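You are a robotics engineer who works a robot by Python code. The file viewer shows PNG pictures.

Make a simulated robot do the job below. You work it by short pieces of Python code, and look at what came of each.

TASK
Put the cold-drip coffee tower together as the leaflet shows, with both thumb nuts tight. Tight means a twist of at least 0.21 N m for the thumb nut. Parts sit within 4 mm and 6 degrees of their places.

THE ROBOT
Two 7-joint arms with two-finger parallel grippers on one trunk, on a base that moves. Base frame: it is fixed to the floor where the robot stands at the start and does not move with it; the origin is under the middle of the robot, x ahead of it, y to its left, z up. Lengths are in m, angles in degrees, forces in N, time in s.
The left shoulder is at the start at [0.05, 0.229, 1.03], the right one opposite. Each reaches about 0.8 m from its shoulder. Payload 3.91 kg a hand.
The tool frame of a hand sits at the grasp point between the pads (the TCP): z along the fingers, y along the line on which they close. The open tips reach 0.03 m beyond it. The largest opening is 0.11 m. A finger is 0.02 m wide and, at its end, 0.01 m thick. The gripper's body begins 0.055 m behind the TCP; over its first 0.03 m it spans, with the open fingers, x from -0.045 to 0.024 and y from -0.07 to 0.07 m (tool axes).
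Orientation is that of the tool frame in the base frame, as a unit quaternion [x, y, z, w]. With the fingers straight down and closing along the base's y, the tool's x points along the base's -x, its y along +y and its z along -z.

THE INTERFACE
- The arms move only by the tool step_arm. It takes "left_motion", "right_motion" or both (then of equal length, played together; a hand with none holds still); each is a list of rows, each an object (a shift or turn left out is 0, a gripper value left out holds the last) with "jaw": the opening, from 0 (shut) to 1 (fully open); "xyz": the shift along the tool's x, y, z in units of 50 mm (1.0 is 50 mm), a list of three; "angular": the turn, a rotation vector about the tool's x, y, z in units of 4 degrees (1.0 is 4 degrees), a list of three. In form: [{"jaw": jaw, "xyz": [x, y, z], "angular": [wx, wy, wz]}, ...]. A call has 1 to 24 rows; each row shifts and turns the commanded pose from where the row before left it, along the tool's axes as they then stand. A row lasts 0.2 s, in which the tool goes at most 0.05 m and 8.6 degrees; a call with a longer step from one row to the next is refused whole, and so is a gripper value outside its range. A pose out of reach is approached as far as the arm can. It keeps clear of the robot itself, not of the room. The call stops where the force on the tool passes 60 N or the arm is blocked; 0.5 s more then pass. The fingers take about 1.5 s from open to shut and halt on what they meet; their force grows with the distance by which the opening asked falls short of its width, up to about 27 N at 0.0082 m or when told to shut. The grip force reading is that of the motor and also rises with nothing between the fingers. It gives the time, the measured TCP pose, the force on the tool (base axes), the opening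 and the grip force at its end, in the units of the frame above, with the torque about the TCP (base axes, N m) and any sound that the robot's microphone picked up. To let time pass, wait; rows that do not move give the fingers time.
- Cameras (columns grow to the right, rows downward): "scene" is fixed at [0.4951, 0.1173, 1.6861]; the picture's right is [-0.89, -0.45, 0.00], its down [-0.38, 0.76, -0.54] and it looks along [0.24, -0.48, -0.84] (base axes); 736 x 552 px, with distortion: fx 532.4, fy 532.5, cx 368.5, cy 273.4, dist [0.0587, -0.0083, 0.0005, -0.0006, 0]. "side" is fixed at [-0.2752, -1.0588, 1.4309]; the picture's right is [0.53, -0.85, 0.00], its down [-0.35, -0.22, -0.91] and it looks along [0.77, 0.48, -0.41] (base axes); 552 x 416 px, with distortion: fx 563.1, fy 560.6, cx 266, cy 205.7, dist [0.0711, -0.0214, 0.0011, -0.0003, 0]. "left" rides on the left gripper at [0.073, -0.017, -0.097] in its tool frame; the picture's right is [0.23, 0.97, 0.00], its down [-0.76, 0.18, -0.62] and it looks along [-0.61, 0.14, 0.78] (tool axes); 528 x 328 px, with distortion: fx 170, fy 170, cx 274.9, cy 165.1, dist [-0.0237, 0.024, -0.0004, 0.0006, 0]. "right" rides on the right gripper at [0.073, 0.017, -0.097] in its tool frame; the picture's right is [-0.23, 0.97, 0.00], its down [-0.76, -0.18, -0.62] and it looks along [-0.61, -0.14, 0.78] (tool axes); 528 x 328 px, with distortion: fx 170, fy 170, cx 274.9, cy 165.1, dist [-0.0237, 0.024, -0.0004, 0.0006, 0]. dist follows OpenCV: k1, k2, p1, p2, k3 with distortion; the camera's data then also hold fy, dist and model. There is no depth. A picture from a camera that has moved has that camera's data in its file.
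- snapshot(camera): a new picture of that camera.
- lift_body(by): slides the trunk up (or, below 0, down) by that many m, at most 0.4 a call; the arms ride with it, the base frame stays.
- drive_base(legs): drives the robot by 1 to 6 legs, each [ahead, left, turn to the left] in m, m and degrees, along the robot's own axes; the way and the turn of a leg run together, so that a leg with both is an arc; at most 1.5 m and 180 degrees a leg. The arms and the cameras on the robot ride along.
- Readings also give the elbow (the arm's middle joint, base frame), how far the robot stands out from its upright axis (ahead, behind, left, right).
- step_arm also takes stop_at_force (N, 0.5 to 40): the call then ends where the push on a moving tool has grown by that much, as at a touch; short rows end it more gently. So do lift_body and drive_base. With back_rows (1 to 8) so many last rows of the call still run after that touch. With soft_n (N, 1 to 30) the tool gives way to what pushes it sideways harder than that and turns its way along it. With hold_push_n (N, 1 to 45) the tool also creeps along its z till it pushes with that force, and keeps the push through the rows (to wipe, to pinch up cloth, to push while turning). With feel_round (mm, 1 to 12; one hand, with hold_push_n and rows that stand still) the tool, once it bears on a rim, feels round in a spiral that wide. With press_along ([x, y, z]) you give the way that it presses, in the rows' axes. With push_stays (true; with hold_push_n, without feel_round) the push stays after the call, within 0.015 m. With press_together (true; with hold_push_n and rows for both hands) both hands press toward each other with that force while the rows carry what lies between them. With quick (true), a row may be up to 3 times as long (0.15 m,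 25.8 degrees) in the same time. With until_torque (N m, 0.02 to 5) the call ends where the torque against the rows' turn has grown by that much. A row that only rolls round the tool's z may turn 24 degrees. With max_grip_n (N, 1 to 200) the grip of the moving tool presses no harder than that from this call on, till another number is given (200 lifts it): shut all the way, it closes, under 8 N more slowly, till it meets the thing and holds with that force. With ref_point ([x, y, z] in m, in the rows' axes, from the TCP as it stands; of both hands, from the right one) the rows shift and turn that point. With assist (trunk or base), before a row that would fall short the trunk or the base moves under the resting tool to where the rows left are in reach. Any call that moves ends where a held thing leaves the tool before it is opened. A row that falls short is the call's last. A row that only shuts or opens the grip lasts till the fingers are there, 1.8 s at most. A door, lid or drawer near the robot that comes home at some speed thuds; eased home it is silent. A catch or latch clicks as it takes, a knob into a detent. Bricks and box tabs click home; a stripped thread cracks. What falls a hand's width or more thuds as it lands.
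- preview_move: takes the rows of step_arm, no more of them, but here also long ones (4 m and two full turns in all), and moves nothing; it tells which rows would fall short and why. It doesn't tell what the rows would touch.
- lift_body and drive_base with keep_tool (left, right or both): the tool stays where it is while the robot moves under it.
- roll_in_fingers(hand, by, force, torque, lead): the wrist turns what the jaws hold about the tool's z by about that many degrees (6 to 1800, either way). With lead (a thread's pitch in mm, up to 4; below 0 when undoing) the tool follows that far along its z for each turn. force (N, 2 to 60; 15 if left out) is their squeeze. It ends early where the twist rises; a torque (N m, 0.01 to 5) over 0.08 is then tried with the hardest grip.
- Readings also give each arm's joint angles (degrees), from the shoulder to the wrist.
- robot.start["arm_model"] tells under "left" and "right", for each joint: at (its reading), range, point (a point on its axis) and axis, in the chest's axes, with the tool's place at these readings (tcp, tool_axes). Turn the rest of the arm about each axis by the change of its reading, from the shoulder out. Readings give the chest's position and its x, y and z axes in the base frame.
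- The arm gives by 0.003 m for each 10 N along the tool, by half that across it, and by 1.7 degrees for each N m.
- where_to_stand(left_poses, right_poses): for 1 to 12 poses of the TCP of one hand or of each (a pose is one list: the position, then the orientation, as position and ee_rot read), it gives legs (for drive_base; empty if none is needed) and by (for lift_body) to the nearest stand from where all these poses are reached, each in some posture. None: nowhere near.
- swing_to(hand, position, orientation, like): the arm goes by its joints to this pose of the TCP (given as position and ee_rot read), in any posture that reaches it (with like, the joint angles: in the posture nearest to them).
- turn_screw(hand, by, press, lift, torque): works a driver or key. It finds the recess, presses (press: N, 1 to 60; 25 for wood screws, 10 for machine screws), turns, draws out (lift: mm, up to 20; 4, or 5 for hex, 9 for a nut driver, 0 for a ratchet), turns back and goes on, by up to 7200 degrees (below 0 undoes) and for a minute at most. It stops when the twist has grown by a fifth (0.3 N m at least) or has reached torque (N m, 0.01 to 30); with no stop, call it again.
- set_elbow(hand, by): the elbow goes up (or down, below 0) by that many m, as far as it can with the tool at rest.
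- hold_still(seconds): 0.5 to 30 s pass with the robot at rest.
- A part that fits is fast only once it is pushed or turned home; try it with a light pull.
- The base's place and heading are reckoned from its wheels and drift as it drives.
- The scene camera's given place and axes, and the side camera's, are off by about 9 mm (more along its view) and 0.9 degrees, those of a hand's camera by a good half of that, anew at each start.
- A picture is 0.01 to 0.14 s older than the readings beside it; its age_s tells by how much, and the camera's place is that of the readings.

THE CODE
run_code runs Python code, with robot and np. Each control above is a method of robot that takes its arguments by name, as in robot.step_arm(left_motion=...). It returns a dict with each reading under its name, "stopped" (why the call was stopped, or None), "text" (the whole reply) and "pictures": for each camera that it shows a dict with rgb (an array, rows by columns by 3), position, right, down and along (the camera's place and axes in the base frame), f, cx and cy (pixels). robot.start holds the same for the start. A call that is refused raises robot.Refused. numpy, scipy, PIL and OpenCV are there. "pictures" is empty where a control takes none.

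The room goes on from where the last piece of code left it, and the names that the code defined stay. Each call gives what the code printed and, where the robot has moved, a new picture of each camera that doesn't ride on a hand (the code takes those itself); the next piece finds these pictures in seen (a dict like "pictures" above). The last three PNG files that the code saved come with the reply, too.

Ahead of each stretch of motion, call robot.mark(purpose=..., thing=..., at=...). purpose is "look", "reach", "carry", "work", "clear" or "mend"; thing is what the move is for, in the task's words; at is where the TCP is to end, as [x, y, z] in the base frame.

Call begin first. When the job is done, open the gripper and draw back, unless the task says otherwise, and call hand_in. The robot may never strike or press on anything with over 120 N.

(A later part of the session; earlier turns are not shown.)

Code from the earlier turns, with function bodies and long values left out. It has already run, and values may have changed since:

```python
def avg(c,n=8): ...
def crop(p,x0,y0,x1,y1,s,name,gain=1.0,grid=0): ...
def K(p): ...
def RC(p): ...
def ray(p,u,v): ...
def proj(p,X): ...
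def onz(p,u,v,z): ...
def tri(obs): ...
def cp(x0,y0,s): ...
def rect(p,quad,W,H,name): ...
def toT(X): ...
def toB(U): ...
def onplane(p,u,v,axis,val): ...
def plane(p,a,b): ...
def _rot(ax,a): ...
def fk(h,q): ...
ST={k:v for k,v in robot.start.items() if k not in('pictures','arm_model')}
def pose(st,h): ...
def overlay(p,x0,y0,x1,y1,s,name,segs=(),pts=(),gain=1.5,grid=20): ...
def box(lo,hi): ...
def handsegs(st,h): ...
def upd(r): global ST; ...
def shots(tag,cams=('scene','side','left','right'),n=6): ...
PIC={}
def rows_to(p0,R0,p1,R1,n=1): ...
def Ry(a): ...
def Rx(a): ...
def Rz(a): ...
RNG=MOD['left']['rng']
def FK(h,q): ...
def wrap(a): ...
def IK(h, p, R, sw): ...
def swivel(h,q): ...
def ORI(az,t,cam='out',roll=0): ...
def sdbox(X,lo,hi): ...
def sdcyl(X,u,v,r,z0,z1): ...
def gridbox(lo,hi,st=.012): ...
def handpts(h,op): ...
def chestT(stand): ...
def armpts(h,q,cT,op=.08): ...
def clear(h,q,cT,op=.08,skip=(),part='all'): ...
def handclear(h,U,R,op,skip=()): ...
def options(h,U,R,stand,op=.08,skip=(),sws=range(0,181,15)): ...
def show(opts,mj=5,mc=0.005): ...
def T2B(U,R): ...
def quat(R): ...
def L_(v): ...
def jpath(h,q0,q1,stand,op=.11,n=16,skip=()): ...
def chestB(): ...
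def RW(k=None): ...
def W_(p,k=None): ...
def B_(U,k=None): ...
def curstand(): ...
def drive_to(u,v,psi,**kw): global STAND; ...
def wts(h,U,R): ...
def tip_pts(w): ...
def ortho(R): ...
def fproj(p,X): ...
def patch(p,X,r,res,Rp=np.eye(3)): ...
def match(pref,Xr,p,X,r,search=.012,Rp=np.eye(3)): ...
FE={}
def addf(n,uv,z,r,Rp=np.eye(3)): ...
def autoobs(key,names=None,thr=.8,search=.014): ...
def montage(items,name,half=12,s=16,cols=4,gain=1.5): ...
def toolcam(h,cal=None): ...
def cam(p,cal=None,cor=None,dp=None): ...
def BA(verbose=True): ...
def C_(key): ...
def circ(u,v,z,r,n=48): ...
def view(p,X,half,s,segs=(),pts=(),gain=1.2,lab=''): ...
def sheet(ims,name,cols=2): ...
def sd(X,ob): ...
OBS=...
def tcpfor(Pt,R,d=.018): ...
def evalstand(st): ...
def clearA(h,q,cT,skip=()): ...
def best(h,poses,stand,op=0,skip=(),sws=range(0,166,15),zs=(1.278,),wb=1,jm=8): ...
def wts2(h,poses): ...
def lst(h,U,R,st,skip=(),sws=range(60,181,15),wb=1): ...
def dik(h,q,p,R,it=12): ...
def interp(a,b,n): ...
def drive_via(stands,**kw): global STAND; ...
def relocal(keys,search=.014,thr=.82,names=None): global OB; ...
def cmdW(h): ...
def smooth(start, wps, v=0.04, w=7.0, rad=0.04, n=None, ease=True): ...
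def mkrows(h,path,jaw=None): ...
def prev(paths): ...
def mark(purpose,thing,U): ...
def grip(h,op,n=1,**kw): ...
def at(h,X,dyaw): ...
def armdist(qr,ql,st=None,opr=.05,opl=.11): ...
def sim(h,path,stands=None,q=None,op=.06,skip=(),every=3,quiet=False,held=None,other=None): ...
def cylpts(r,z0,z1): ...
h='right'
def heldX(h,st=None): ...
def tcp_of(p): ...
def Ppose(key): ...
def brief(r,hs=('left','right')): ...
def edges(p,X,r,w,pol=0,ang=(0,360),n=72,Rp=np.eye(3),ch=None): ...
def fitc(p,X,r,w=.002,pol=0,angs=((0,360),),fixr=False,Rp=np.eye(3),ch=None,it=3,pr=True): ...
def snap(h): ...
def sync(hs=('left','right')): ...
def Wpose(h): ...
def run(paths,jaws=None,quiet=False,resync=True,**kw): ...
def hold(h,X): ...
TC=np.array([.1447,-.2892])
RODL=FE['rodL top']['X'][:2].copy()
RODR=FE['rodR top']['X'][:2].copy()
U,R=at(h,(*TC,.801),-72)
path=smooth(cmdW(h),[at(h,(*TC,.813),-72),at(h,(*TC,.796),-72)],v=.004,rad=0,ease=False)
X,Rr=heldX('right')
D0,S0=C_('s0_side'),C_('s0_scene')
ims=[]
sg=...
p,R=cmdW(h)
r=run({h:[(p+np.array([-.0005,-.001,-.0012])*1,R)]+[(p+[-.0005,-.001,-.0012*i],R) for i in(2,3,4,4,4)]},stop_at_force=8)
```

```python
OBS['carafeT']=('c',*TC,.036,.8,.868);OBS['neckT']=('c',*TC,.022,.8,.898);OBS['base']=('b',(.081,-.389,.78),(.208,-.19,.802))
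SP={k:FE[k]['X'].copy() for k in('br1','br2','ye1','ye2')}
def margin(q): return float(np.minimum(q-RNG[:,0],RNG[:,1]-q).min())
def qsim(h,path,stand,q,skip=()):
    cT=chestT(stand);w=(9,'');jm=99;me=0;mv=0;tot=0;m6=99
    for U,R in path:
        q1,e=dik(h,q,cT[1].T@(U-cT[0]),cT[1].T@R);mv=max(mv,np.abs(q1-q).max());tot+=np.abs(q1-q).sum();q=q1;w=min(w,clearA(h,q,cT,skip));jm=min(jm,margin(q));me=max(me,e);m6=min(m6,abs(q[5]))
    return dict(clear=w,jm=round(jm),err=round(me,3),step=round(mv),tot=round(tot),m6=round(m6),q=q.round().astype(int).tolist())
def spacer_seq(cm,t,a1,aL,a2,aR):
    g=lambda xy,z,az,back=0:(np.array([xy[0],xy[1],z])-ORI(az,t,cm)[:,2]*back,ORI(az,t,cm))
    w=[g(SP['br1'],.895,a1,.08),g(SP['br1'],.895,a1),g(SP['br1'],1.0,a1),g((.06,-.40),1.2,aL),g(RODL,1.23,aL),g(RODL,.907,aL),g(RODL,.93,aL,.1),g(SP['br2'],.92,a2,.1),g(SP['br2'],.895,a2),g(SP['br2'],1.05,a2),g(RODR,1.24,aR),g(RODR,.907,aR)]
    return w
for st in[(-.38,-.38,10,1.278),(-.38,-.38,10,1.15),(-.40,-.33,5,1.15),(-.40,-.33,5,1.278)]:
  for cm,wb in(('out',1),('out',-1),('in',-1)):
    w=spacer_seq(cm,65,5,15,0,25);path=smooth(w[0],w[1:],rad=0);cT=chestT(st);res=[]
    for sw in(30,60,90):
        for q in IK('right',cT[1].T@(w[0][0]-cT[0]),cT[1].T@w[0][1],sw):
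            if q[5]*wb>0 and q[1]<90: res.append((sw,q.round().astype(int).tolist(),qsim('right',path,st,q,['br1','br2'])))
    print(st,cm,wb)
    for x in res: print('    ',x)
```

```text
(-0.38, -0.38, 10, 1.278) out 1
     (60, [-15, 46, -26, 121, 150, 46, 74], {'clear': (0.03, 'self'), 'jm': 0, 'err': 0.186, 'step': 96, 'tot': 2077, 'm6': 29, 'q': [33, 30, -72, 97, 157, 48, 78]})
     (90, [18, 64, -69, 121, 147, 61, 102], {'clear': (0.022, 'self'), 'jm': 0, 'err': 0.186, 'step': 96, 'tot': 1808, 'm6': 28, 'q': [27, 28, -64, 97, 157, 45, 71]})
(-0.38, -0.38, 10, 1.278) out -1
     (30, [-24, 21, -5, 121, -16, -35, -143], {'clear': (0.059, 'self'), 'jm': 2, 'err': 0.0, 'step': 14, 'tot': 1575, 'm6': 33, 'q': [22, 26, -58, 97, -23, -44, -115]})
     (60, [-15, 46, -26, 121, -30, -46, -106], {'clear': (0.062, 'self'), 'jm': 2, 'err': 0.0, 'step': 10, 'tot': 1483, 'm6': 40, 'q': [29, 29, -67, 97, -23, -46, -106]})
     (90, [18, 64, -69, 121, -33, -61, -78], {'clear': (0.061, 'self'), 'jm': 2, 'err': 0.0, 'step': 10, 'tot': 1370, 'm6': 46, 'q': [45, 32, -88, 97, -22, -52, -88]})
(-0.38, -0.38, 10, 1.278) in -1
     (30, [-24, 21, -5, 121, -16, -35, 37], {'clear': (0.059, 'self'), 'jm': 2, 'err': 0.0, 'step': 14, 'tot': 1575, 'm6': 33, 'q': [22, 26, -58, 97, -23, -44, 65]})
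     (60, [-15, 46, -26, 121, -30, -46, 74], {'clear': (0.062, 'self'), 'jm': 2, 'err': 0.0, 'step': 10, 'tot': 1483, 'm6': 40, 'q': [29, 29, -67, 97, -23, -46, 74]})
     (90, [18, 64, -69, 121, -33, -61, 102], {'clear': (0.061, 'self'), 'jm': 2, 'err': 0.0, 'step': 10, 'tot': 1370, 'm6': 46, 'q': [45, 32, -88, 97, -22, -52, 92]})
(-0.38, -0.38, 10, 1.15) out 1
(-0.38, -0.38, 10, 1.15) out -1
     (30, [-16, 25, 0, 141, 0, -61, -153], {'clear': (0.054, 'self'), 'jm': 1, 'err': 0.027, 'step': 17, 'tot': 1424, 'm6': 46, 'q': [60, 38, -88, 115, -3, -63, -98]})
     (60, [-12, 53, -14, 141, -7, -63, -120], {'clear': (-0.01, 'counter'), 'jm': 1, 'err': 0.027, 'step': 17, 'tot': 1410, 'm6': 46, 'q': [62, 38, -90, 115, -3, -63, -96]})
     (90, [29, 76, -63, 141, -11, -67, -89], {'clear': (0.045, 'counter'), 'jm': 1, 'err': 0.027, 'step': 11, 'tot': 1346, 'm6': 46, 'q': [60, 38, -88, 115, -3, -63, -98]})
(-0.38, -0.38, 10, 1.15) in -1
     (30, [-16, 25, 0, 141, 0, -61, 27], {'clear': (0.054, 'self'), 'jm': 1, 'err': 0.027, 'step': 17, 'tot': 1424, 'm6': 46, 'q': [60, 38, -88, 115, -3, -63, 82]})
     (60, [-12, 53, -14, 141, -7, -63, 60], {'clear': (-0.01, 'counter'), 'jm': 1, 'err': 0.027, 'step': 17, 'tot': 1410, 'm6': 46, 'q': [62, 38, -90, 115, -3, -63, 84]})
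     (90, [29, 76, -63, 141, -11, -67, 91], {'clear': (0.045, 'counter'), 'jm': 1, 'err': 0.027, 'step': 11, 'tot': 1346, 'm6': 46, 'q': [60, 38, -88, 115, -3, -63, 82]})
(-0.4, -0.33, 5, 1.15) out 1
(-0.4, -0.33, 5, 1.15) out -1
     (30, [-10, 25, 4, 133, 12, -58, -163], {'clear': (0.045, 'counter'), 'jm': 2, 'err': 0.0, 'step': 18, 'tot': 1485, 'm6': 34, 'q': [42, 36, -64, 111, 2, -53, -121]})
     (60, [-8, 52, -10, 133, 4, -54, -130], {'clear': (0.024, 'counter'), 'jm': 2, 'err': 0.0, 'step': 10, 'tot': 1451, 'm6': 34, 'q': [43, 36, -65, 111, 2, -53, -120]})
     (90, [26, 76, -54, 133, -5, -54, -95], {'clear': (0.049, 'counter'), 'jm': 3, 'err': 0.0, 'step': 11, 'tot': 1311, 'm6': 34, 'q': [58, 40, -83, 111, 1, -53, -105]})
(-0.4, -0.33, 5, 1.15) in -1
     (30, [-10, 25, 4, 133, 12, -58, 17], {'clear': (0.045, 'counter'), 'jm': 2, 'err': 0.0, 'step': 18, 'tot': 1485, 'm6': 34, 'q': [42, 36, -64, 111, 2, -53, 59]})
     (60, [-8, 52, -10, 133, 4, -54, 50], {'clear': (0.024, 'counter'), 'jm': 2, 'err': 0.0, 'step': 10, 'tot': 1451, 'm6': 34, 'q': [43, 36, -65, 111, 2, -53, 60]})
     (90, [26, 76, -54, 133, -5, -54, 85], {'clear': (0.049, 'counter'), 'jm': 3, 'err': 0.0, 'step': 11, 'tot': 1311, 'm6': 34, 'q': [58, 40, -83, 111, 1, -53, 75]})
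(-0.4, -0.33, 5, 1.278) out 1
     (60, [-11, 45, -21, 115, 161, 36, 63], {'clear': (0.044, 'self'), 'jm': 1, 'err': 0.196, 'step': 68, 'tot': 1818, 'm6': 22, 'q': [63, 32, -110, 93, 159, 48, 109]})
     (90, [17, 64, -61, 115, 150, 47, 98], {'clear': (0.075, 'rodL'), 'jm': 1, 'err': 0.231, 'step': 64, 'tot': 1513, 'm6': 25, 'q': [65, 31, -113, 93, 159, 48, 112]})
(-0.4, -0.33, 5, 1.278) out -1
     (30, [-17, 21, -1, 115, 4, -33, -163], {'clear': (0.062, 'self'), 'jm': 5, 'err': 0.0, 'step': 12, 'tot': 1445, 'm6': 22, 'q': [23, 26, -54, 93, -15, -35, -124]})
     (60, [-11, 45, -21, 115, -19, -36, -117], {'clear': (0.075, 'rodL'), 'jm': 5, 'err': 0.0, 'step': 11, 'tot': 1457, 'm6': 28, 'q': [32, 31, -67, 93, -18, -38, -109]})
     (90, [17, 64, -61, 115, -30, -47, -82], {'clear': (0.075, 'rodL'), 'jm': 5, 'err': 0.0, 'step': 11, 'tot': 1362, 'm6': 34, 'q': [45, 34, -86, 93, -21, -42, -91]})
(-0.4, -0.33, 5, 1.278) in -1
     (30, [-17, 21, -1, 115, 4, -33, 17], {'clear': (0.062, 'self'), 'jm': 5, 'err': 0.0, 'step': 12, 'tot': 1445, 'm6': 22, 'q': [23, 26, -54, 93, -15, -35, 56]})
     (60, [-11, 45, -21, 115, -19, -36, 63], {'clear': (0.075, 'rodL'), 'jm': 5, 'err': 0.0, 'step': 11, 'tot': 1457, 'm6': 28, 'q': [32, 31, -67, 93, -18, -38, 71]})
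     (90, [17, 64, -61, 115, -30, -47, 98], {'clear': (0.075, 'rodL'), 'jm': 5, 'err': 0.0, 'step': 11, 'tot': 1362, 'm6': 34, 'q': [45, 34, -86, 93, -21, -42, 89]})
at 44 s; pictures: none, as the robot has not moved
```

```python
_dik0=dik
MG=.08*(RNG[:,1]-RNG[:,0])
def dik(h,q,p,R,it=12):
    q,e=_dik0(h,q,p,R,it)
    g=np.maximum(RNG[:,0]+MG-q,0)-np.maximum(q-RNG[:,1]+MG,0)
    if np.any(g!=0):
        f=FK(h,q);P_=np.array([f['S'],f['S'],f['S'],f['E'],f['W'],f['W'],f['W']]);J=np.vstack([np.cross(f['ax'],f['p']-P_).T,f['ax'].T]);n=np.linalg.svd(J)[2][-1]
        q,e=_dik0(h,q+n*np.clip(.5*(n@g),-6,6),p,R,it)
    return q,e
h='right';p,R=cmdW(h)
path=smooth((p,R),[(p+[-.004,-.001,.05],R),(p+[-.02,-.003,.20],R),(np.array([.12,-.31,1.18]),R)],rad=.03);sim(h,path,op=.058,skip=['base','neckT','carafeT'],every=2)
mark('clear','carafe',path[-1][0])
r=grip(h,.058)
r=run({h:path})
o=shots('s14',('right','side','left'),4)
sg=[circ(*TC,.898,.021),circ(*TC,.81,.043)]
sheet([view(C_('s14_side'),np.array([*TC,.84]),31,10,sg),view(C_('s14_right'),np.array([*TC,.86]),31,10,sg),view(C_('s14_left'),np.array([*TC,.86]),31,10,sg)],'b.png')
fitc(C_('s14_right'),(*TC,.898),.021,.002);fitc(C_('s14_right'),(*TC,.809),.043,.003,-1)
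```

```text
1 [ 0.129 -0.289  0.967] [  92   37 -121  115 -119   82  143] sw 109 err 0.0 (0.048, 'rodR') (0.015, 'rodL')  0.124
   3 [ 0.122 -0.29   1.037] [ 100   39 -116  121 -110   88  141] sw 107 err 0.0 (0.076, 'rodR') (0.022, 'rodL')  0.075
   5 [ 0.115 -0.291  1.108] [ 108   41 -110  124 -100   94  138] sw 106 err 0.0 (0.151, 'self') (0.026, 'rodR')  0.055
   7 [ 0.119 -0.307  1.168] [ 116   44 -106  125  -91   99  134] sw 105 err 0.0 (0.142, 'self') (0.043, 'rodR')  0.07
   8 [ 0.12 -0.31  1.18] [ 118   45 -106  125  -90  100  133] sw 105 err 0.0 (0.141, 'self') (0.052, 'rodR')  0.073
  worst arm (0.021, 'rodR') hand (0.012, 'rodL') held (9, '') arms 0.055 err 0.0 end [ 118   45 -106  125  -90  100  133] sw 105
t 44.2 stopped: None
  right F [-0.5  0.2 -0.1] M [-0.02 -0.02 -0.01] w 0.0577 g 0.1 q [  86   35 -123  109 -124   77  144] sw 110
right at [ 0.1204 -0.3121  1.1802] track err mm [ 0.4 -2.1  0.2] deg [-0.03  0.21  0.02]
t 46.5 stopped: None
  right F [-0.5 -0.2 -0.2] M [ 0.01 -0.01  0.01] w 0.0577 g 0.1 q [ 117   45 -104  125  -90  101  132] sw 104
   fit s14 right [ 0.1426 -0.2887  0.898 ] r 0.0211 mad mm 0.14 72
   fit s14 right [ 0.1446 -0.2887  0.809 ] r 0.0437 mad mm 0.33 72
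at 46 s; pictures: scene, side, b.png
```

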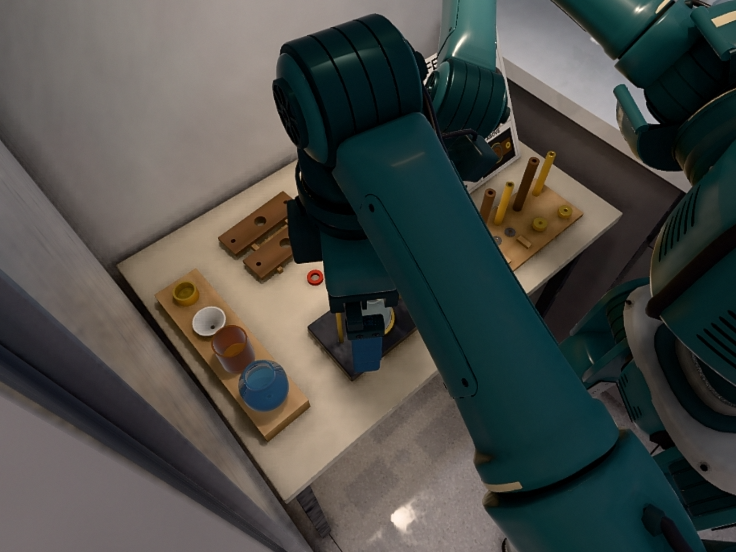

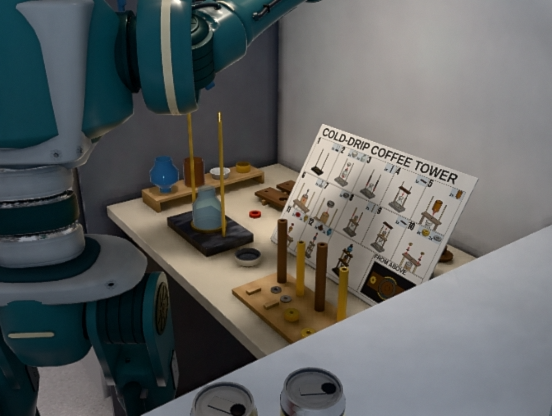

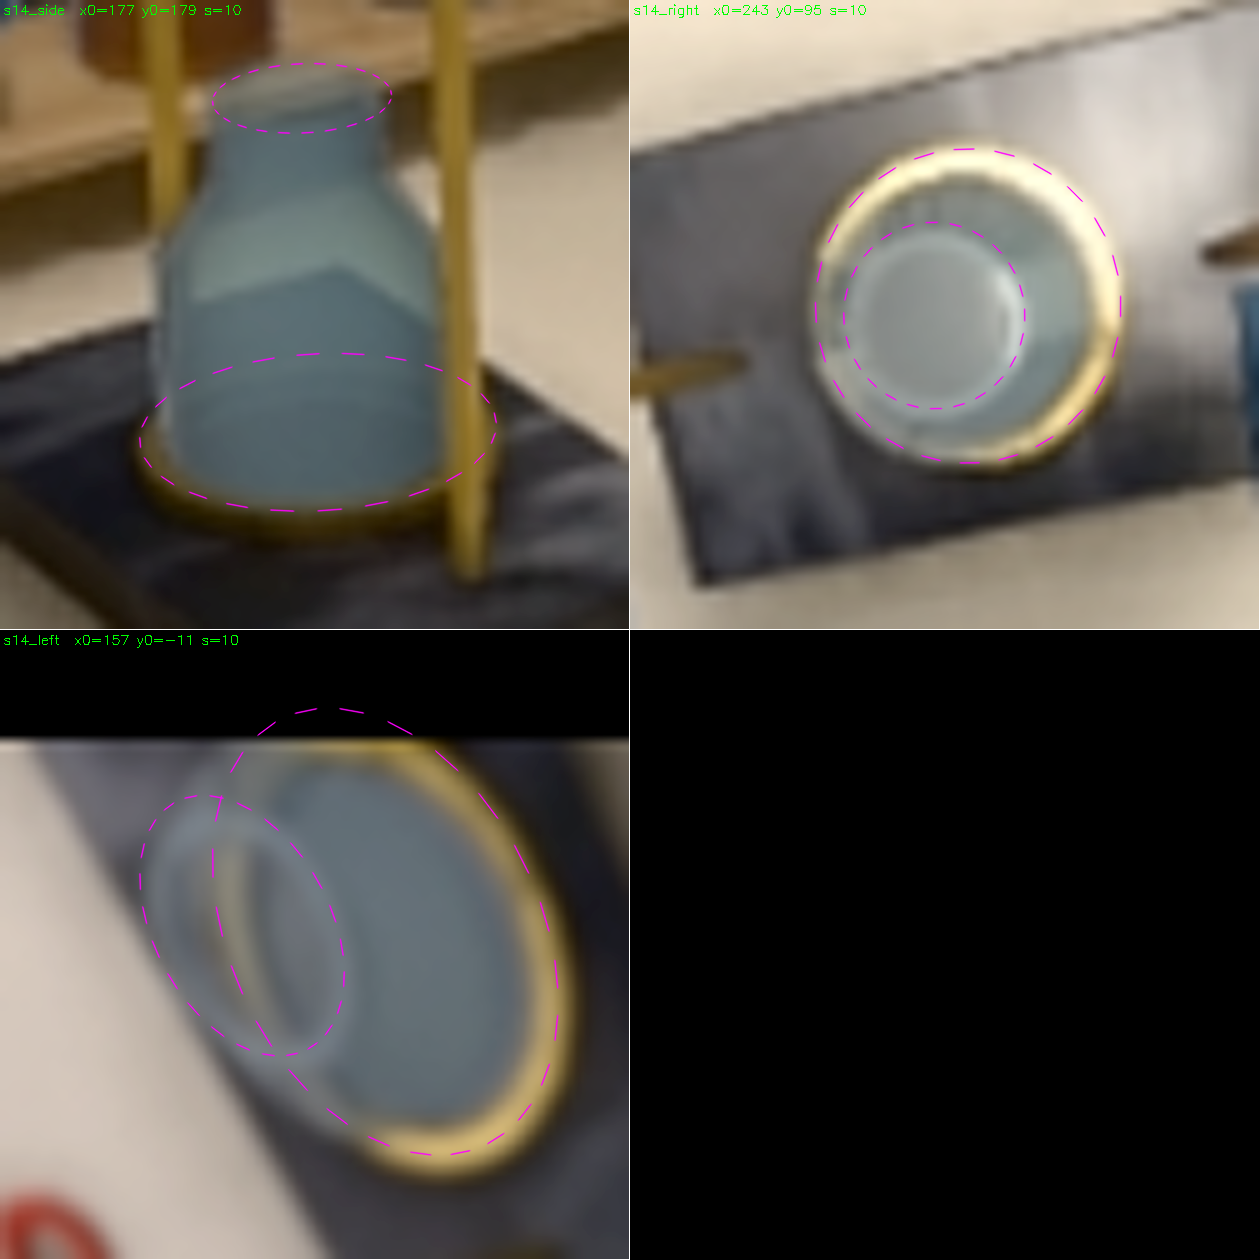

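```python
S0=C_('s0_scene');R2=C_('s2_right')
print('appl corner',tri([(S0,420+800/3,152/3),(R2,210/2.5,355/2.5)]))
print(onz(R2,130/2.5,400/2.5,.925),onz(R2,0,85/2.5,.925),onz(S0,735,75,.925),onz(D0,557/2.5,1000/2.5,1.04),onz(D0,782/2.5,960/2.5,1.04))
s0=np.array(curstand());s1=np.array([-.276,-.52,12,s0[3]]);s2=np.array([-.195,-.52,0,s0[3]])
for s in [s0+(s1-s0)*t for t in np.linspace(0,1,6)]+[s2]:
    cT=chestT(s);print(s.round(2),clear('left',ST['left_joint angles'],cT,.11),clear('right',ST['right_joint angles'],cT,.058),(cT[1]@FK('right',ST['right_joint angles'])['E']+cT[0]).round(2))
Rf=ORI(-90,0);Uf=tcpfor((.3142,-.0582,.831),Rf,.02)
cT=chestT(s2);f=FK('left',ST['left_joint angles']);a=(cT[1]@f['p']+cT[0],cT[1]@f['R'])
path=smooth(a,[((.30,-.16,1.10),ORI(-110,0)),(Uf+[0,-.005,.08],Rf),(Uf,Rf)]);sim('left',path,s2,op=.07,skip=['funnel'],every=2)
crop(PIC['s3_right'],0,200,140,328,7,'a.png',1.2,20)
```

```text
appl corner (array([-0.0178, -0.5265,  1.4178]), [71.4, 71.4])
[ 0.5538 -1.3289  0.925 ] [ 0.1762 -1.1914  0.925 ] [ 0.0417 -1.1956  0.925 ] [-0.2487 -1.0245  1.04  ] [-0.1683 -1.0561  1.04  ]
[-0.27 -0.52 56.91  1.28] (0.097, 'fridge') (0.051, 'rodR') [ 0.23 -0.54  1.38]
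[-0.27 -0.52 47.93  1.28] (0.115, 'fridge') (0.049, 'rodR') [ 0.22 -0.62  1.38]
[-0.27 -0.52 38.95  1.28] (0.107, 'fridge') (0.074, 'rodR') [ 0.2  -0.7   1.38]
[-0.27 -0.52 29.97  1.28] (0.1, 'fridge') (0.134, 'rodR') [ 0.17 -0.77  1.38]
[-0.28 -0.52 20.98  1.28] (0.118, 'fridge') (0.136, 'self') [ 0.12 -0.83  1.38]
[-0.28 -0.52 12.    1.28] (0.153, 'self') (0.127, 'appl') [ 0.07 -0.89  1.38]
[-0.2  -0.52  0.    1.28] (0.153, 'self') (0.079, 'appl') [ 0.06 -0.96  1.38]
   1 [ 0.271 -0.468  1.275] [ 110   18  -83   81  -73  105 -104] sw 92 err 0.0 (0.167, 'self') (0.19, 'rodR')  0.105
   3 [ 0.277 -0.4    1.237] [108  30 -88  90 -74 101 -95] sw 93 err 0.0 (0.108, 'fridge') (0.147, 'rodR')  0.156
   5 [ 0.284 -0.333  1.198] [105  41 -91  94 -78  98 -89] sw 92 err 0.0 (0.062, 'fridge') (0.133, 'rodR')  0.213
   7 [ 0.29  -0.265  1.16 ] [102  50 -94  95 -82  95 -85] sw 92 err 0.0 (0.027, 'fridge') (0.108, 'rodL')  0.28
   9 [ 0.296 -0.197  1.121] [ 99  57 -97  92 -85  91 -82] sw 93 err 0.0 (0.004, 'fridge') (0.105, 'rodL')  0.338
   11 [ 0.303 -0.142  1.069] [ 94  61 -99  86 -88  85 -81] sw 95 err 0.0 (-0.006, 'fridge') (0.115, 'fridge')  0.338
   13 [ 0.308 -0.103  1.001] [  87   60 -101   78  -89   76  -80] sw 100 err 0.0 (-0.005, 'fridge') (0.076, 'fridge')  0.338
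   15 [ 0.314 -0.067  0.932] [  79   57 -103   66  -87   67  -82] sw 106 err 0.0 (0.005, 'fridge') (0.02, 'amber')  0.338
   17 [ 0.314 -0.059  0.865] [  70   51 -103   55  -84   60  -87] sw 110 err 0.0 (0.024, 'fridge') (0.007, 'amber')  0.338
   18 [ 0.314 -0.058  0.851] [  69   49 -102   52  -83   59  -88] sw 111 err 0.0 (0.023, 'fridge') (0.005, 'rack')  0.338
  worst arm (-0.006, 'fridge') hand (0.005, 'rack') held (9, '') arms 0.085 err 0.0 end [  69   49 -102   52  -83   59  -88] sw 111
at 46 s; pictures: a.png
```

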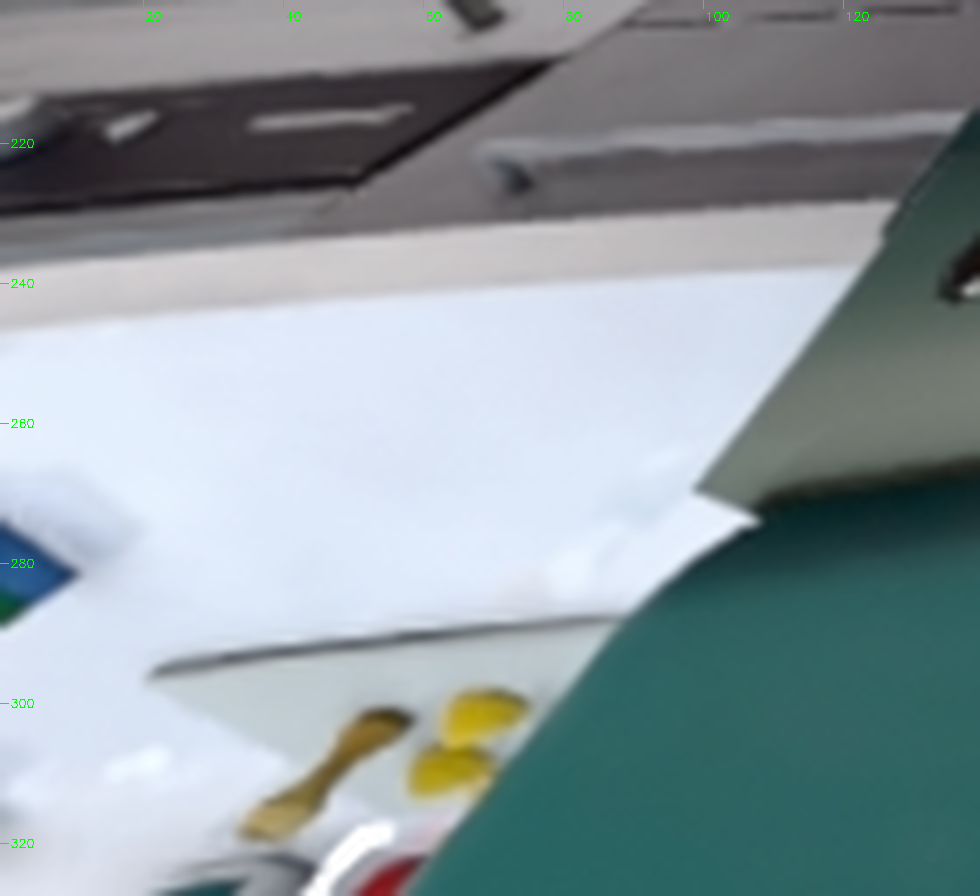

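```python
OBS['appl']=('b',(-2,-2,0),(.6,-1.15,1.3));OBS['can1']=('c',-.249,-1.025,.04,.92,1.06);OBS['can2']=('c',-.168,-1.056,.04,.92,1.06)
Xf,rf=fitc(C_('s0_scene'),FE['funnel']['X'],.029,.003,-1,((-150,90),));fitc(C_('s11_right'),FE['funnel']['X'],.029,.003,-1);fitc(C_('s4_left'),FE['funnel']['X'],.029,.004,-1)
s2=np.array([-.195,-.56,0,s0[3]]);cT=chestT(s2);f=FK('left',ST['left_joint angles']);a=(cT[1]@f['p']+cT[0],cT[1]@f['R'])
Rf=ORI(-120,0);Uf=tcpfor((.3142,-.0582,.831),Rf,.02)
path=smooth(a,[((.36,-.33,1.16),ORI(-140,0)),((.34,-.13,.99),Rf),(Uf+[0,0,.06],Rf),(Uf,Rf)]);q=sim('left',path,s2,op=.068,skip=['funnel'],every=2)
sheet([view(C_('s0_side'),FE['funnel']['X'],20,15,[circ(*FE['funnel']['X'],.029),circ(*FE['funnel']['X'][:2],.816,.02)]),view(C_('s11_right'),FE['funnel']['X'],20,15,[circ(*FE['funnel']['X'],.029)])],'a.png')
```

```text
fit s0 scene [ 0.3152 -0.0584  0.8318] r 0.0289 mad mm 0.12 48
   fit s11 right [ 0.3158 -0.0587  0.8318] r 0.0292 mad mm 0.15 72
   fit s4 left [ 0.3157 -0.0592  0.8318] r 0.0298 mad mm 0.31 72
   1 [ 0.286 -0.513  1.275] [ 109   16  -84   77  -74  105 -108] sw 92 err 0.0 (0.162, 'self') (0.218, 'rodR')  0.106
   3 [ 0.311 -0.451  1.236] [ 107   25  -88   80  -76  101 -105] sw 93 err 0.0 (0.173, 'fridge') (0.173, 'leaflet')  0.157
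   5 [ 0.336 -0.39   1.198] [ 104   32  -92   79  -79   98 -103] sw 93 err 0.0 (0.14, 'fridge') (0.126, 'leaflet')  0.216
   7 [ 0.357 -0.328  1.157] [ 100   37  -94   75  -83   94 -102] sw 93 err 0.0 (0.116, 'fridge') (0.092, 'leaflet')  0.282
   9 [ 0.354 -0.269  1.108] [  96   45  -96   77  -85   89 -102] sw 94 err 0.0 (0.086, 'fridge') (0.104, 'leaflet')  0.337
   11 [ 0.348 -0.211  1.059] [  92   50  -98   75  -87   84 -104] sw 96 err 0.0 (0.066, 'fridge') (0.141, 'rodL')  0.338
   13 [ 0.342 -0.152  1.009] [  86   54  -99   69  -88   78 -107] sw 99 err 0.0 (0.054, 'fridge') (0.117, 'amber')  0.338
   15 [ 0.329 -0.099  0.956] [  80   55 -100   62  -86   71 -114] sw 103 err 0.0 (0.049, 'fridge') (0.051, 'amber')  0.338
   17 [ 0.315 -0.059  0.893] [  72   53 -100   51  -83   64 -123] sw 108 err 0.0 (0.024, 'fridge') (0.013, 'amber')  0.338
   19 [ 0.314 -0.058  0.851] [  66   48  -99   42  -80   61 -128] sw 110 err 0.0 (0.023, 'fridge') (0.005, 'rack')  0.338
  worst arm (0.023, 'fridge') hand (0.005, 'rack') held (9, '') arms 0.085 err 0.0 end [  66   48  -99   42  -80   61 -128] sw 110
at 46 s; pictures: a.png
```

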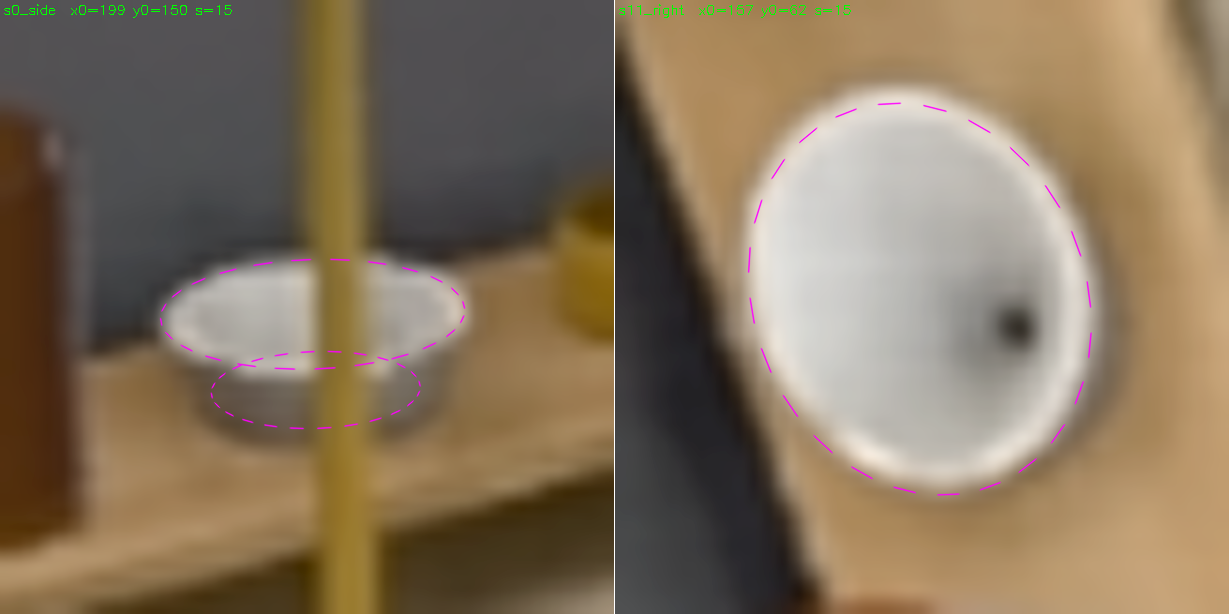

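```python
mark('reach','funnel',Uf)
r=drive_via([(-.278,-.545,14),(-.197,-.56,0)]);brief(r)
o=shots('s15',n=4)
relocal(['s15_left','s15_right'],search=.02);sync();print(np.round(curstand(),4))
```

```text
stand 5 [-0.1987 -0.5586  1.4112  1.2772]
t 50.0 stopped: None
  left F [-0.1 -0.4 -0.5] M [ 0.04  0.01 -0.06] w 0.1102 g 0.1 q [ 111    8  -79   71  -74  109 -112] sw 91
  right F [ 0.8  0.7 -0.2] M [ 0.    0.02 -0.01] w 0.0577 g 0.2 q [ 117   45 -104  125  -90  101  133] sw 104
stand 5 cor mm/deg [ 2.57 -6.44 -0.7 ] +- [0.87 0.7  0.09] {'s15_left': (13, 0.13), 's15_right': (10, 0.08)}
[-0.2008 -0.5597 -0.0851  1.2772]
at 50 s; pictures: scene, side
```

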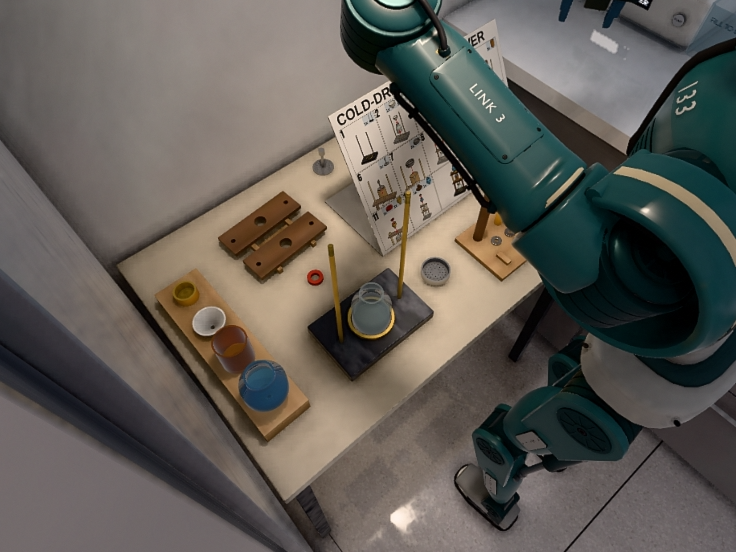

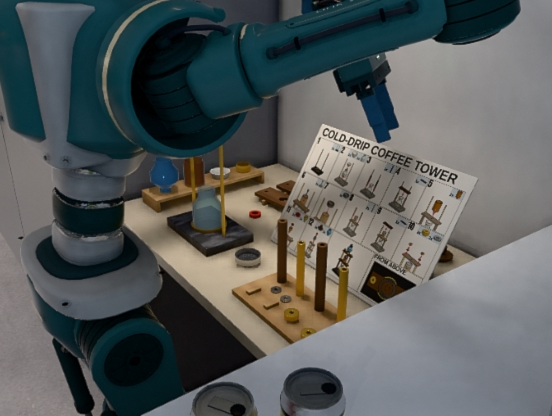

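```python
h='left';XF=np.array([.3155,-.0587,.831]);Uf=tcpfor(XF,Rf,.02)
path=smooth(cmdW(h),[((.355,-.33,1.16),ORI(-140,0)),((.34,-.13,1.0),Rf),(Uf+[0,-.004,.07],Rf)]);q=sim(h,path,op=.068,skip=['funnel'],quiet=True)
if prev({h:path}):
    mark('reach','funnel',Uf);r=run({h:path},{h:.069})
    o=shots('s16',('left',),6);relocal(['s16_left']);sync((h,));L=C_('s16_left')
    X,r_=fitc(L,XF,.029,.003,-1)
    crop(L,0,0,528,328,2.5,'a.png',1.2,40);sheet([view(L,XF,40,8,[circ(*X,r_)])],'b.png',1)
    print(clearA(h,ST[h+'_joint angles'],chestT(curstand())))
```

```text
worst arm (0.028, 'fridge') hand (0.017, 'amber') held (9, '') arms 0.084 err 0.0 end [  75   55 -100   54  -84   67 -121] sw 106
every row is in reach
left at [ 0.3154 -0.0629  0.9191] track err mm [-0.1 -0.2 -1.9] deg [-0.09 -0.01 -0.14]
t 54.0 stopped: None
  left F [-0.4 -0.4 -0.7] M [ 0.04 -0.01  0.03] w 0.0686 g 0.0 q [  75   55  -99   54  -84   67 -122] sw 106
stand 5 cor mm/deg [ 2.57 -6.44 -0.7 ] +- [0.87 0.7  0.09] {'s15_left': (13, 0.13), 's15_right': (10, 0.08)}
   fit s16 left [ 0.3144 -0.0561  0.831 ] r 0.0292 mad mm 0.08 72
(0.026, 'fridge')
at 54 s; pictures: scene, side, a.png, b.png
```

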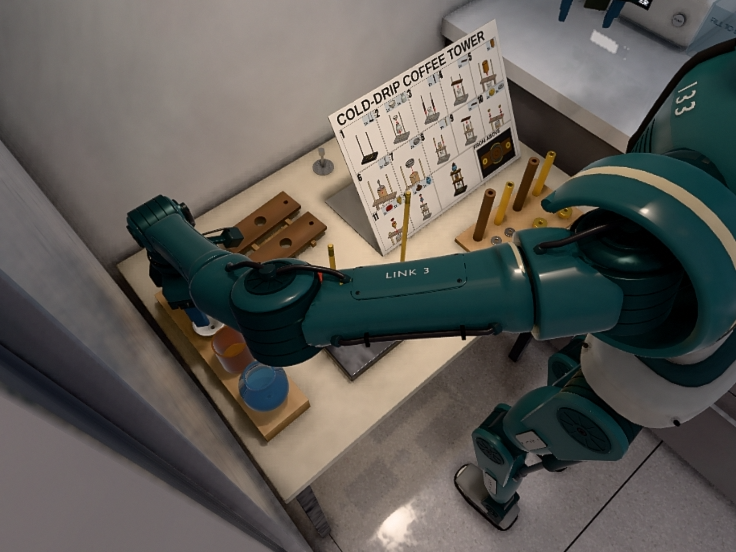

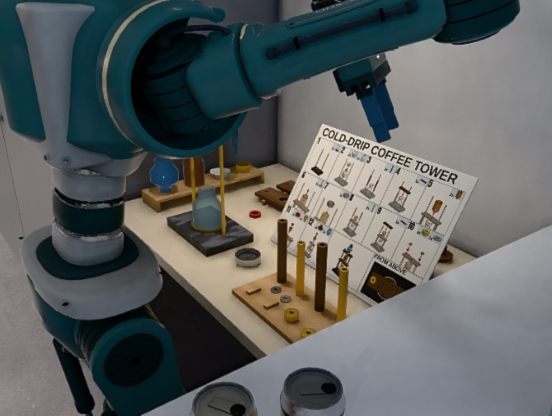

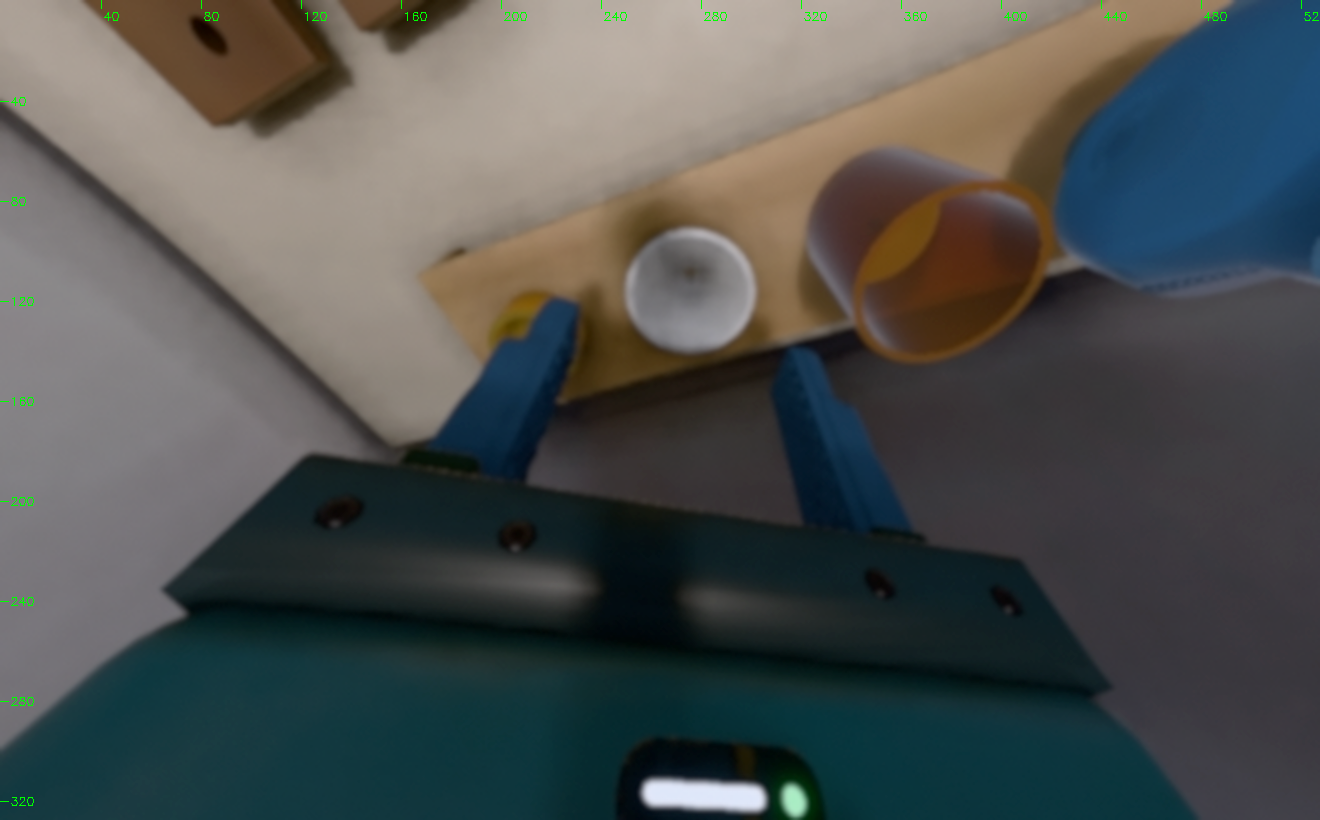

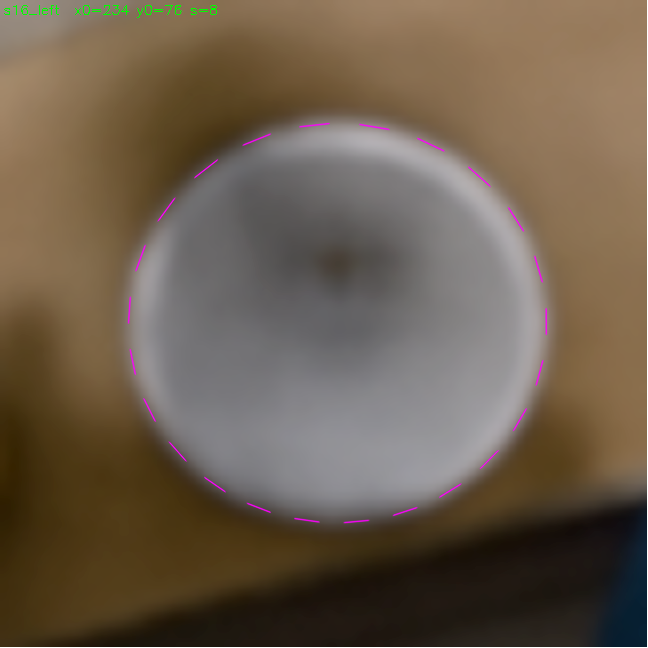

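```python
XF2=np.array([.3144,-.0561,.831]);Uf=tcpfor(XF2,Rf,.021)
r=run({h:smooth(cmdW(h),[(Uf+[0,0,.035],Rf),(Uf,Rf)],v=.025,rad=.015)})
o=shots('s17',('left',),4);L=C_('s17_left');X,r_=fitc(L,XF2,.029,.002,-1,((-200,-160),(-150,-90),(20,100)))
p,R=Wpose(h);print('in tool',R.T@(X-p))
sheet([view(L,XF2,60,6,[circ(*X,r_)])],'b.png',1)
```

```text
left at [ 0.3141 -0.0561  0.853 ] track err mm [-0.3  0.   1. ] deg [-0.01 -0.02 -0.16]
t 55.5 stopped: None
  left F [ 0.2 -0.1  0. ] M [ 0.01 -0.03  0.01] w 0.0686 g 0.1 q [  66   47  -97   39  -80   61 -129] sw 109
   fit s17 left [ 0.3131 -0.056   0.831 ] r 0.029 mad mm 0.09 36
in tool [0.0004 0.0009 0.022 ]
at 55 s; pictures: scene, side, b.png
```

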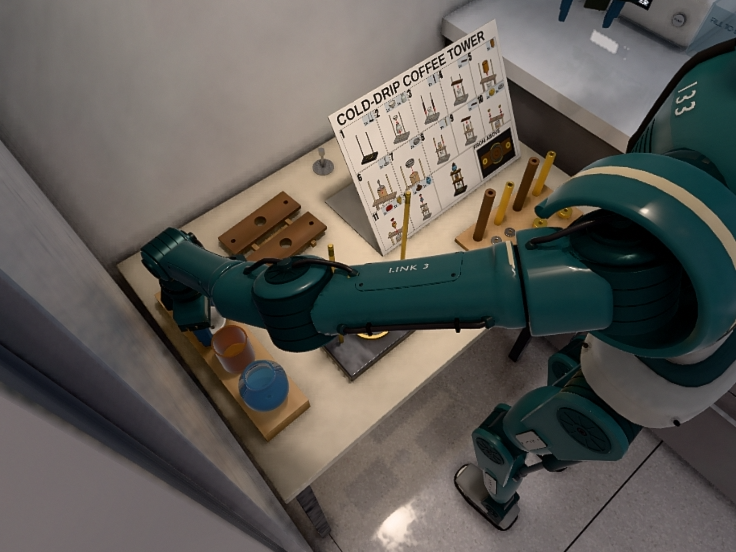

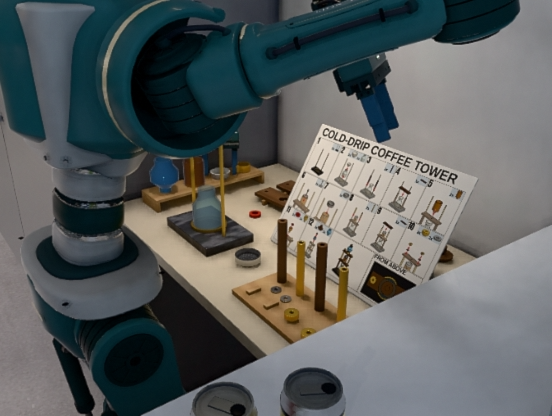

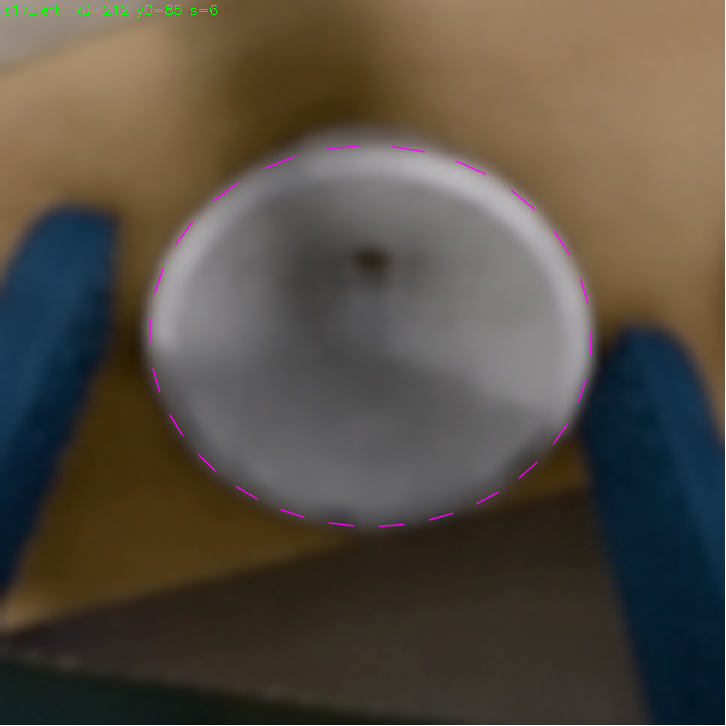

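```python
r=grip(h,0,max_grip_n=10)
o=shots('s18',('left',),4);L=C_('s18_left');X,r_=fitc(L,XF2,.029,.002,-1,((-150,-90),(20,100)));hold(h,X)
XC=np.array([.1426,-.2887]);fun=np.vstack([circ(0,0,0,.029,16),circ(0,0,-.02,.018,12),circ(0,0,-.052,.005,6)])
OBS.pop('funnel')
for nm,wps in {'behind':[at(h,X+[0,0,.075],0),at(h,(.33,-.16,.98),0),at(h,(.28,-.28,1.02),0),at(h,(*XC,1.02),0),at(h,(*XC,.915),0)],
 'over':[at(h,X+[0,0,.075],0),at(h,(.33,-.16,1.0),0),at(h,(.28,-.28,1.15),0),at(h,(*XC,1.15),0),at(h,(*XC,.915),0)]}.items():
    print(nm);path=smooth(cmdW(h),wps);sim(h,path,op=.06,skip=['rack','neckT'],held=fun,every=2)
```

```text
t 57.0 stopped: None
  left F [0.1 0.4 1.2] M [-0.03 -0.01  0.02] w 0.057 g 8.4 q [  66   47  -97   39  -80   61 -129] sw 109
   fit s18 left [ 0.3153 -0.0567  0.831 ] r 0.029 mad mm 0.11 28
held [0.0001 0.0002 0.022 ]
behind
   1 [ 0.315 -0.058  0.912] [  74   54  -99   51  -84   67 -123] sw 106 err 0.0 (0.023, 'fridge') (0.021, 'amber') (0.029, 'amber') 0.338
   3 [ 0.323 -0.109  0.965] [  81   56  -99   65  -87   73 -111] sw 102 err 0.0 (0.047, 'fridge') (0.061, 'amber') (0.069, 'amber') 0.338
   5 [ 0.324 -0.173  1.006] [ 86  55 -99  76 -89  78 -99] sw 98 err 0.0 (0.049, 'fridge') (0.118, 'amber') (0.121, 'amber') 0.338
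   7 [ 0.297 -0.24   1.029] [ 89  55 -99  90 -91  80 -85] sw 97 err 0.0 (0.049, 'fridge') (0.085, 'rodL') (0.121, 'rodL') 0.338
   9 [ 0.243 -0.282  1.042] [ 91  59 -99 106 -92  82 -73] sw 96 err 0.0 (0.039, 'fridge') (0.052, 'rodR') (0.085, 'rodL') 0.315
   11 [ 0.167 -0.287  1.041] [  91   68 -100  124  -95   82  -64] sw 95 err 0.0 (0.015, 'fridge') (0.023, 'rodL') (0.039, 'rodL') 0.309
   13 [ 0.143 -0.289  0.979] [  83   68 -105  125 -105   74  -60] sw 99 err 0.0 (0.013, 'fridge') (0.002, 'rodR') (0.037, 'carafeT') 0.332
   15 [ 0.143 -0.289  0.937] [  79   66 -108  122 -110   69  -59] sw 101 err 0.0 (0.018, 'rodL') (0.002, 'rodR') (-0.005, 'carafeT') 0.338
  worst arm (0.01, 'fridge') hand (0.002, 'rodR') held (-0.005, 'carafeT') arms 0.309 err 0.0 end [  79   66 -108  122 -110   69  -59] sw 101
over
   1 [ 0.315 -0.058  0.913] [  74   54  -99   51  -84   67 -123] sw 106 err 0.0 (0.023, 'fridge') (0.021, 'amber') (0.029, 'amber') 0.338
   3 [ 0.322 -0.105  0.972] [  82   57  -99   65  -87   74 -112] sw 101 err 0.0 (0.045, 'fridge') (0.066, 'amber') (0.071, 'amber') 0.338
   5 [ 0.327 -0.162  1.026] [  88   56  -98   74  -88   80 -101] sw 97 err 0.0 (0.048, 'fridge') (0.13, 'amber') (0.125, 'amber') 0.338
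   7 [ 0.31  -0.21   1.084] [ 94  57 -97  85 -87  87 -91] sw 94 err 0.0 (0.045, 'fridge') (0.106, 'rodL') (0.132, 'rodL') 0.338
   9 [ 0.29  -0.257  1.143] [100  55 -94  93 -84  94 -82] sw 91 err 0.0 (0.05, 'fridge') (0.106, 'rodL') (0.119, 'rodL') 0.331
   11 [ 0.234 -0.283  1.172] [104  59 -92 107 -80  98 -72] sw 90 err 0.0 (0.037, 'fridge') (0.078, 'rodL') (0.092, 'rodL') 0.286
   13 [ 0.156 -0.288  1.169] [106  68 -91 124 -77  98 -63] sw 88 err 0.0 (0.015, 'fridge') (0.056, 'rodL') (0.055, 'rodL') 0.27
   15 [ 0.143 -0.289  1.096] [ 98  71 -97 129 -87  89 -62] sw 92 err 0.0 (0.008, 'fridge') (0.045, 'rodR') (0.037, 'rodL') 0.288
   17 [ 0.143 -0.289  1.019] [  89   70 -104  128  -99   79  -61] sw 97 err 0.0 (0.01, 'fridge') (0.004, 'rodR') (0.037, 'rodL') 0.317
   19 [ 0.143 -0.289  0.951] [  81   66 -109  123 -108   70  -60] sw 101 err 0.0 (0.017, 'fridge') (0.002, 'rodR') (0.009, 'carafeT') 0.338
   20 [ 0.143 -0.289  0.937] [  80   66 -109  122 -110   68  -59] sw 102 err 0.0 (0.019, 'rodL') (0.002, 'rodR') (-0.005, 'carafeT') 0.338
  worst arm (0.008, 'fridge') hand (0.002, 'rodR') held (-0.005, 'carafeT') arms 0.27 err 0.0 end [  80   66 -109  122 -110   68  -59] sw 102
at 57 s; pictures: scene, side
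```

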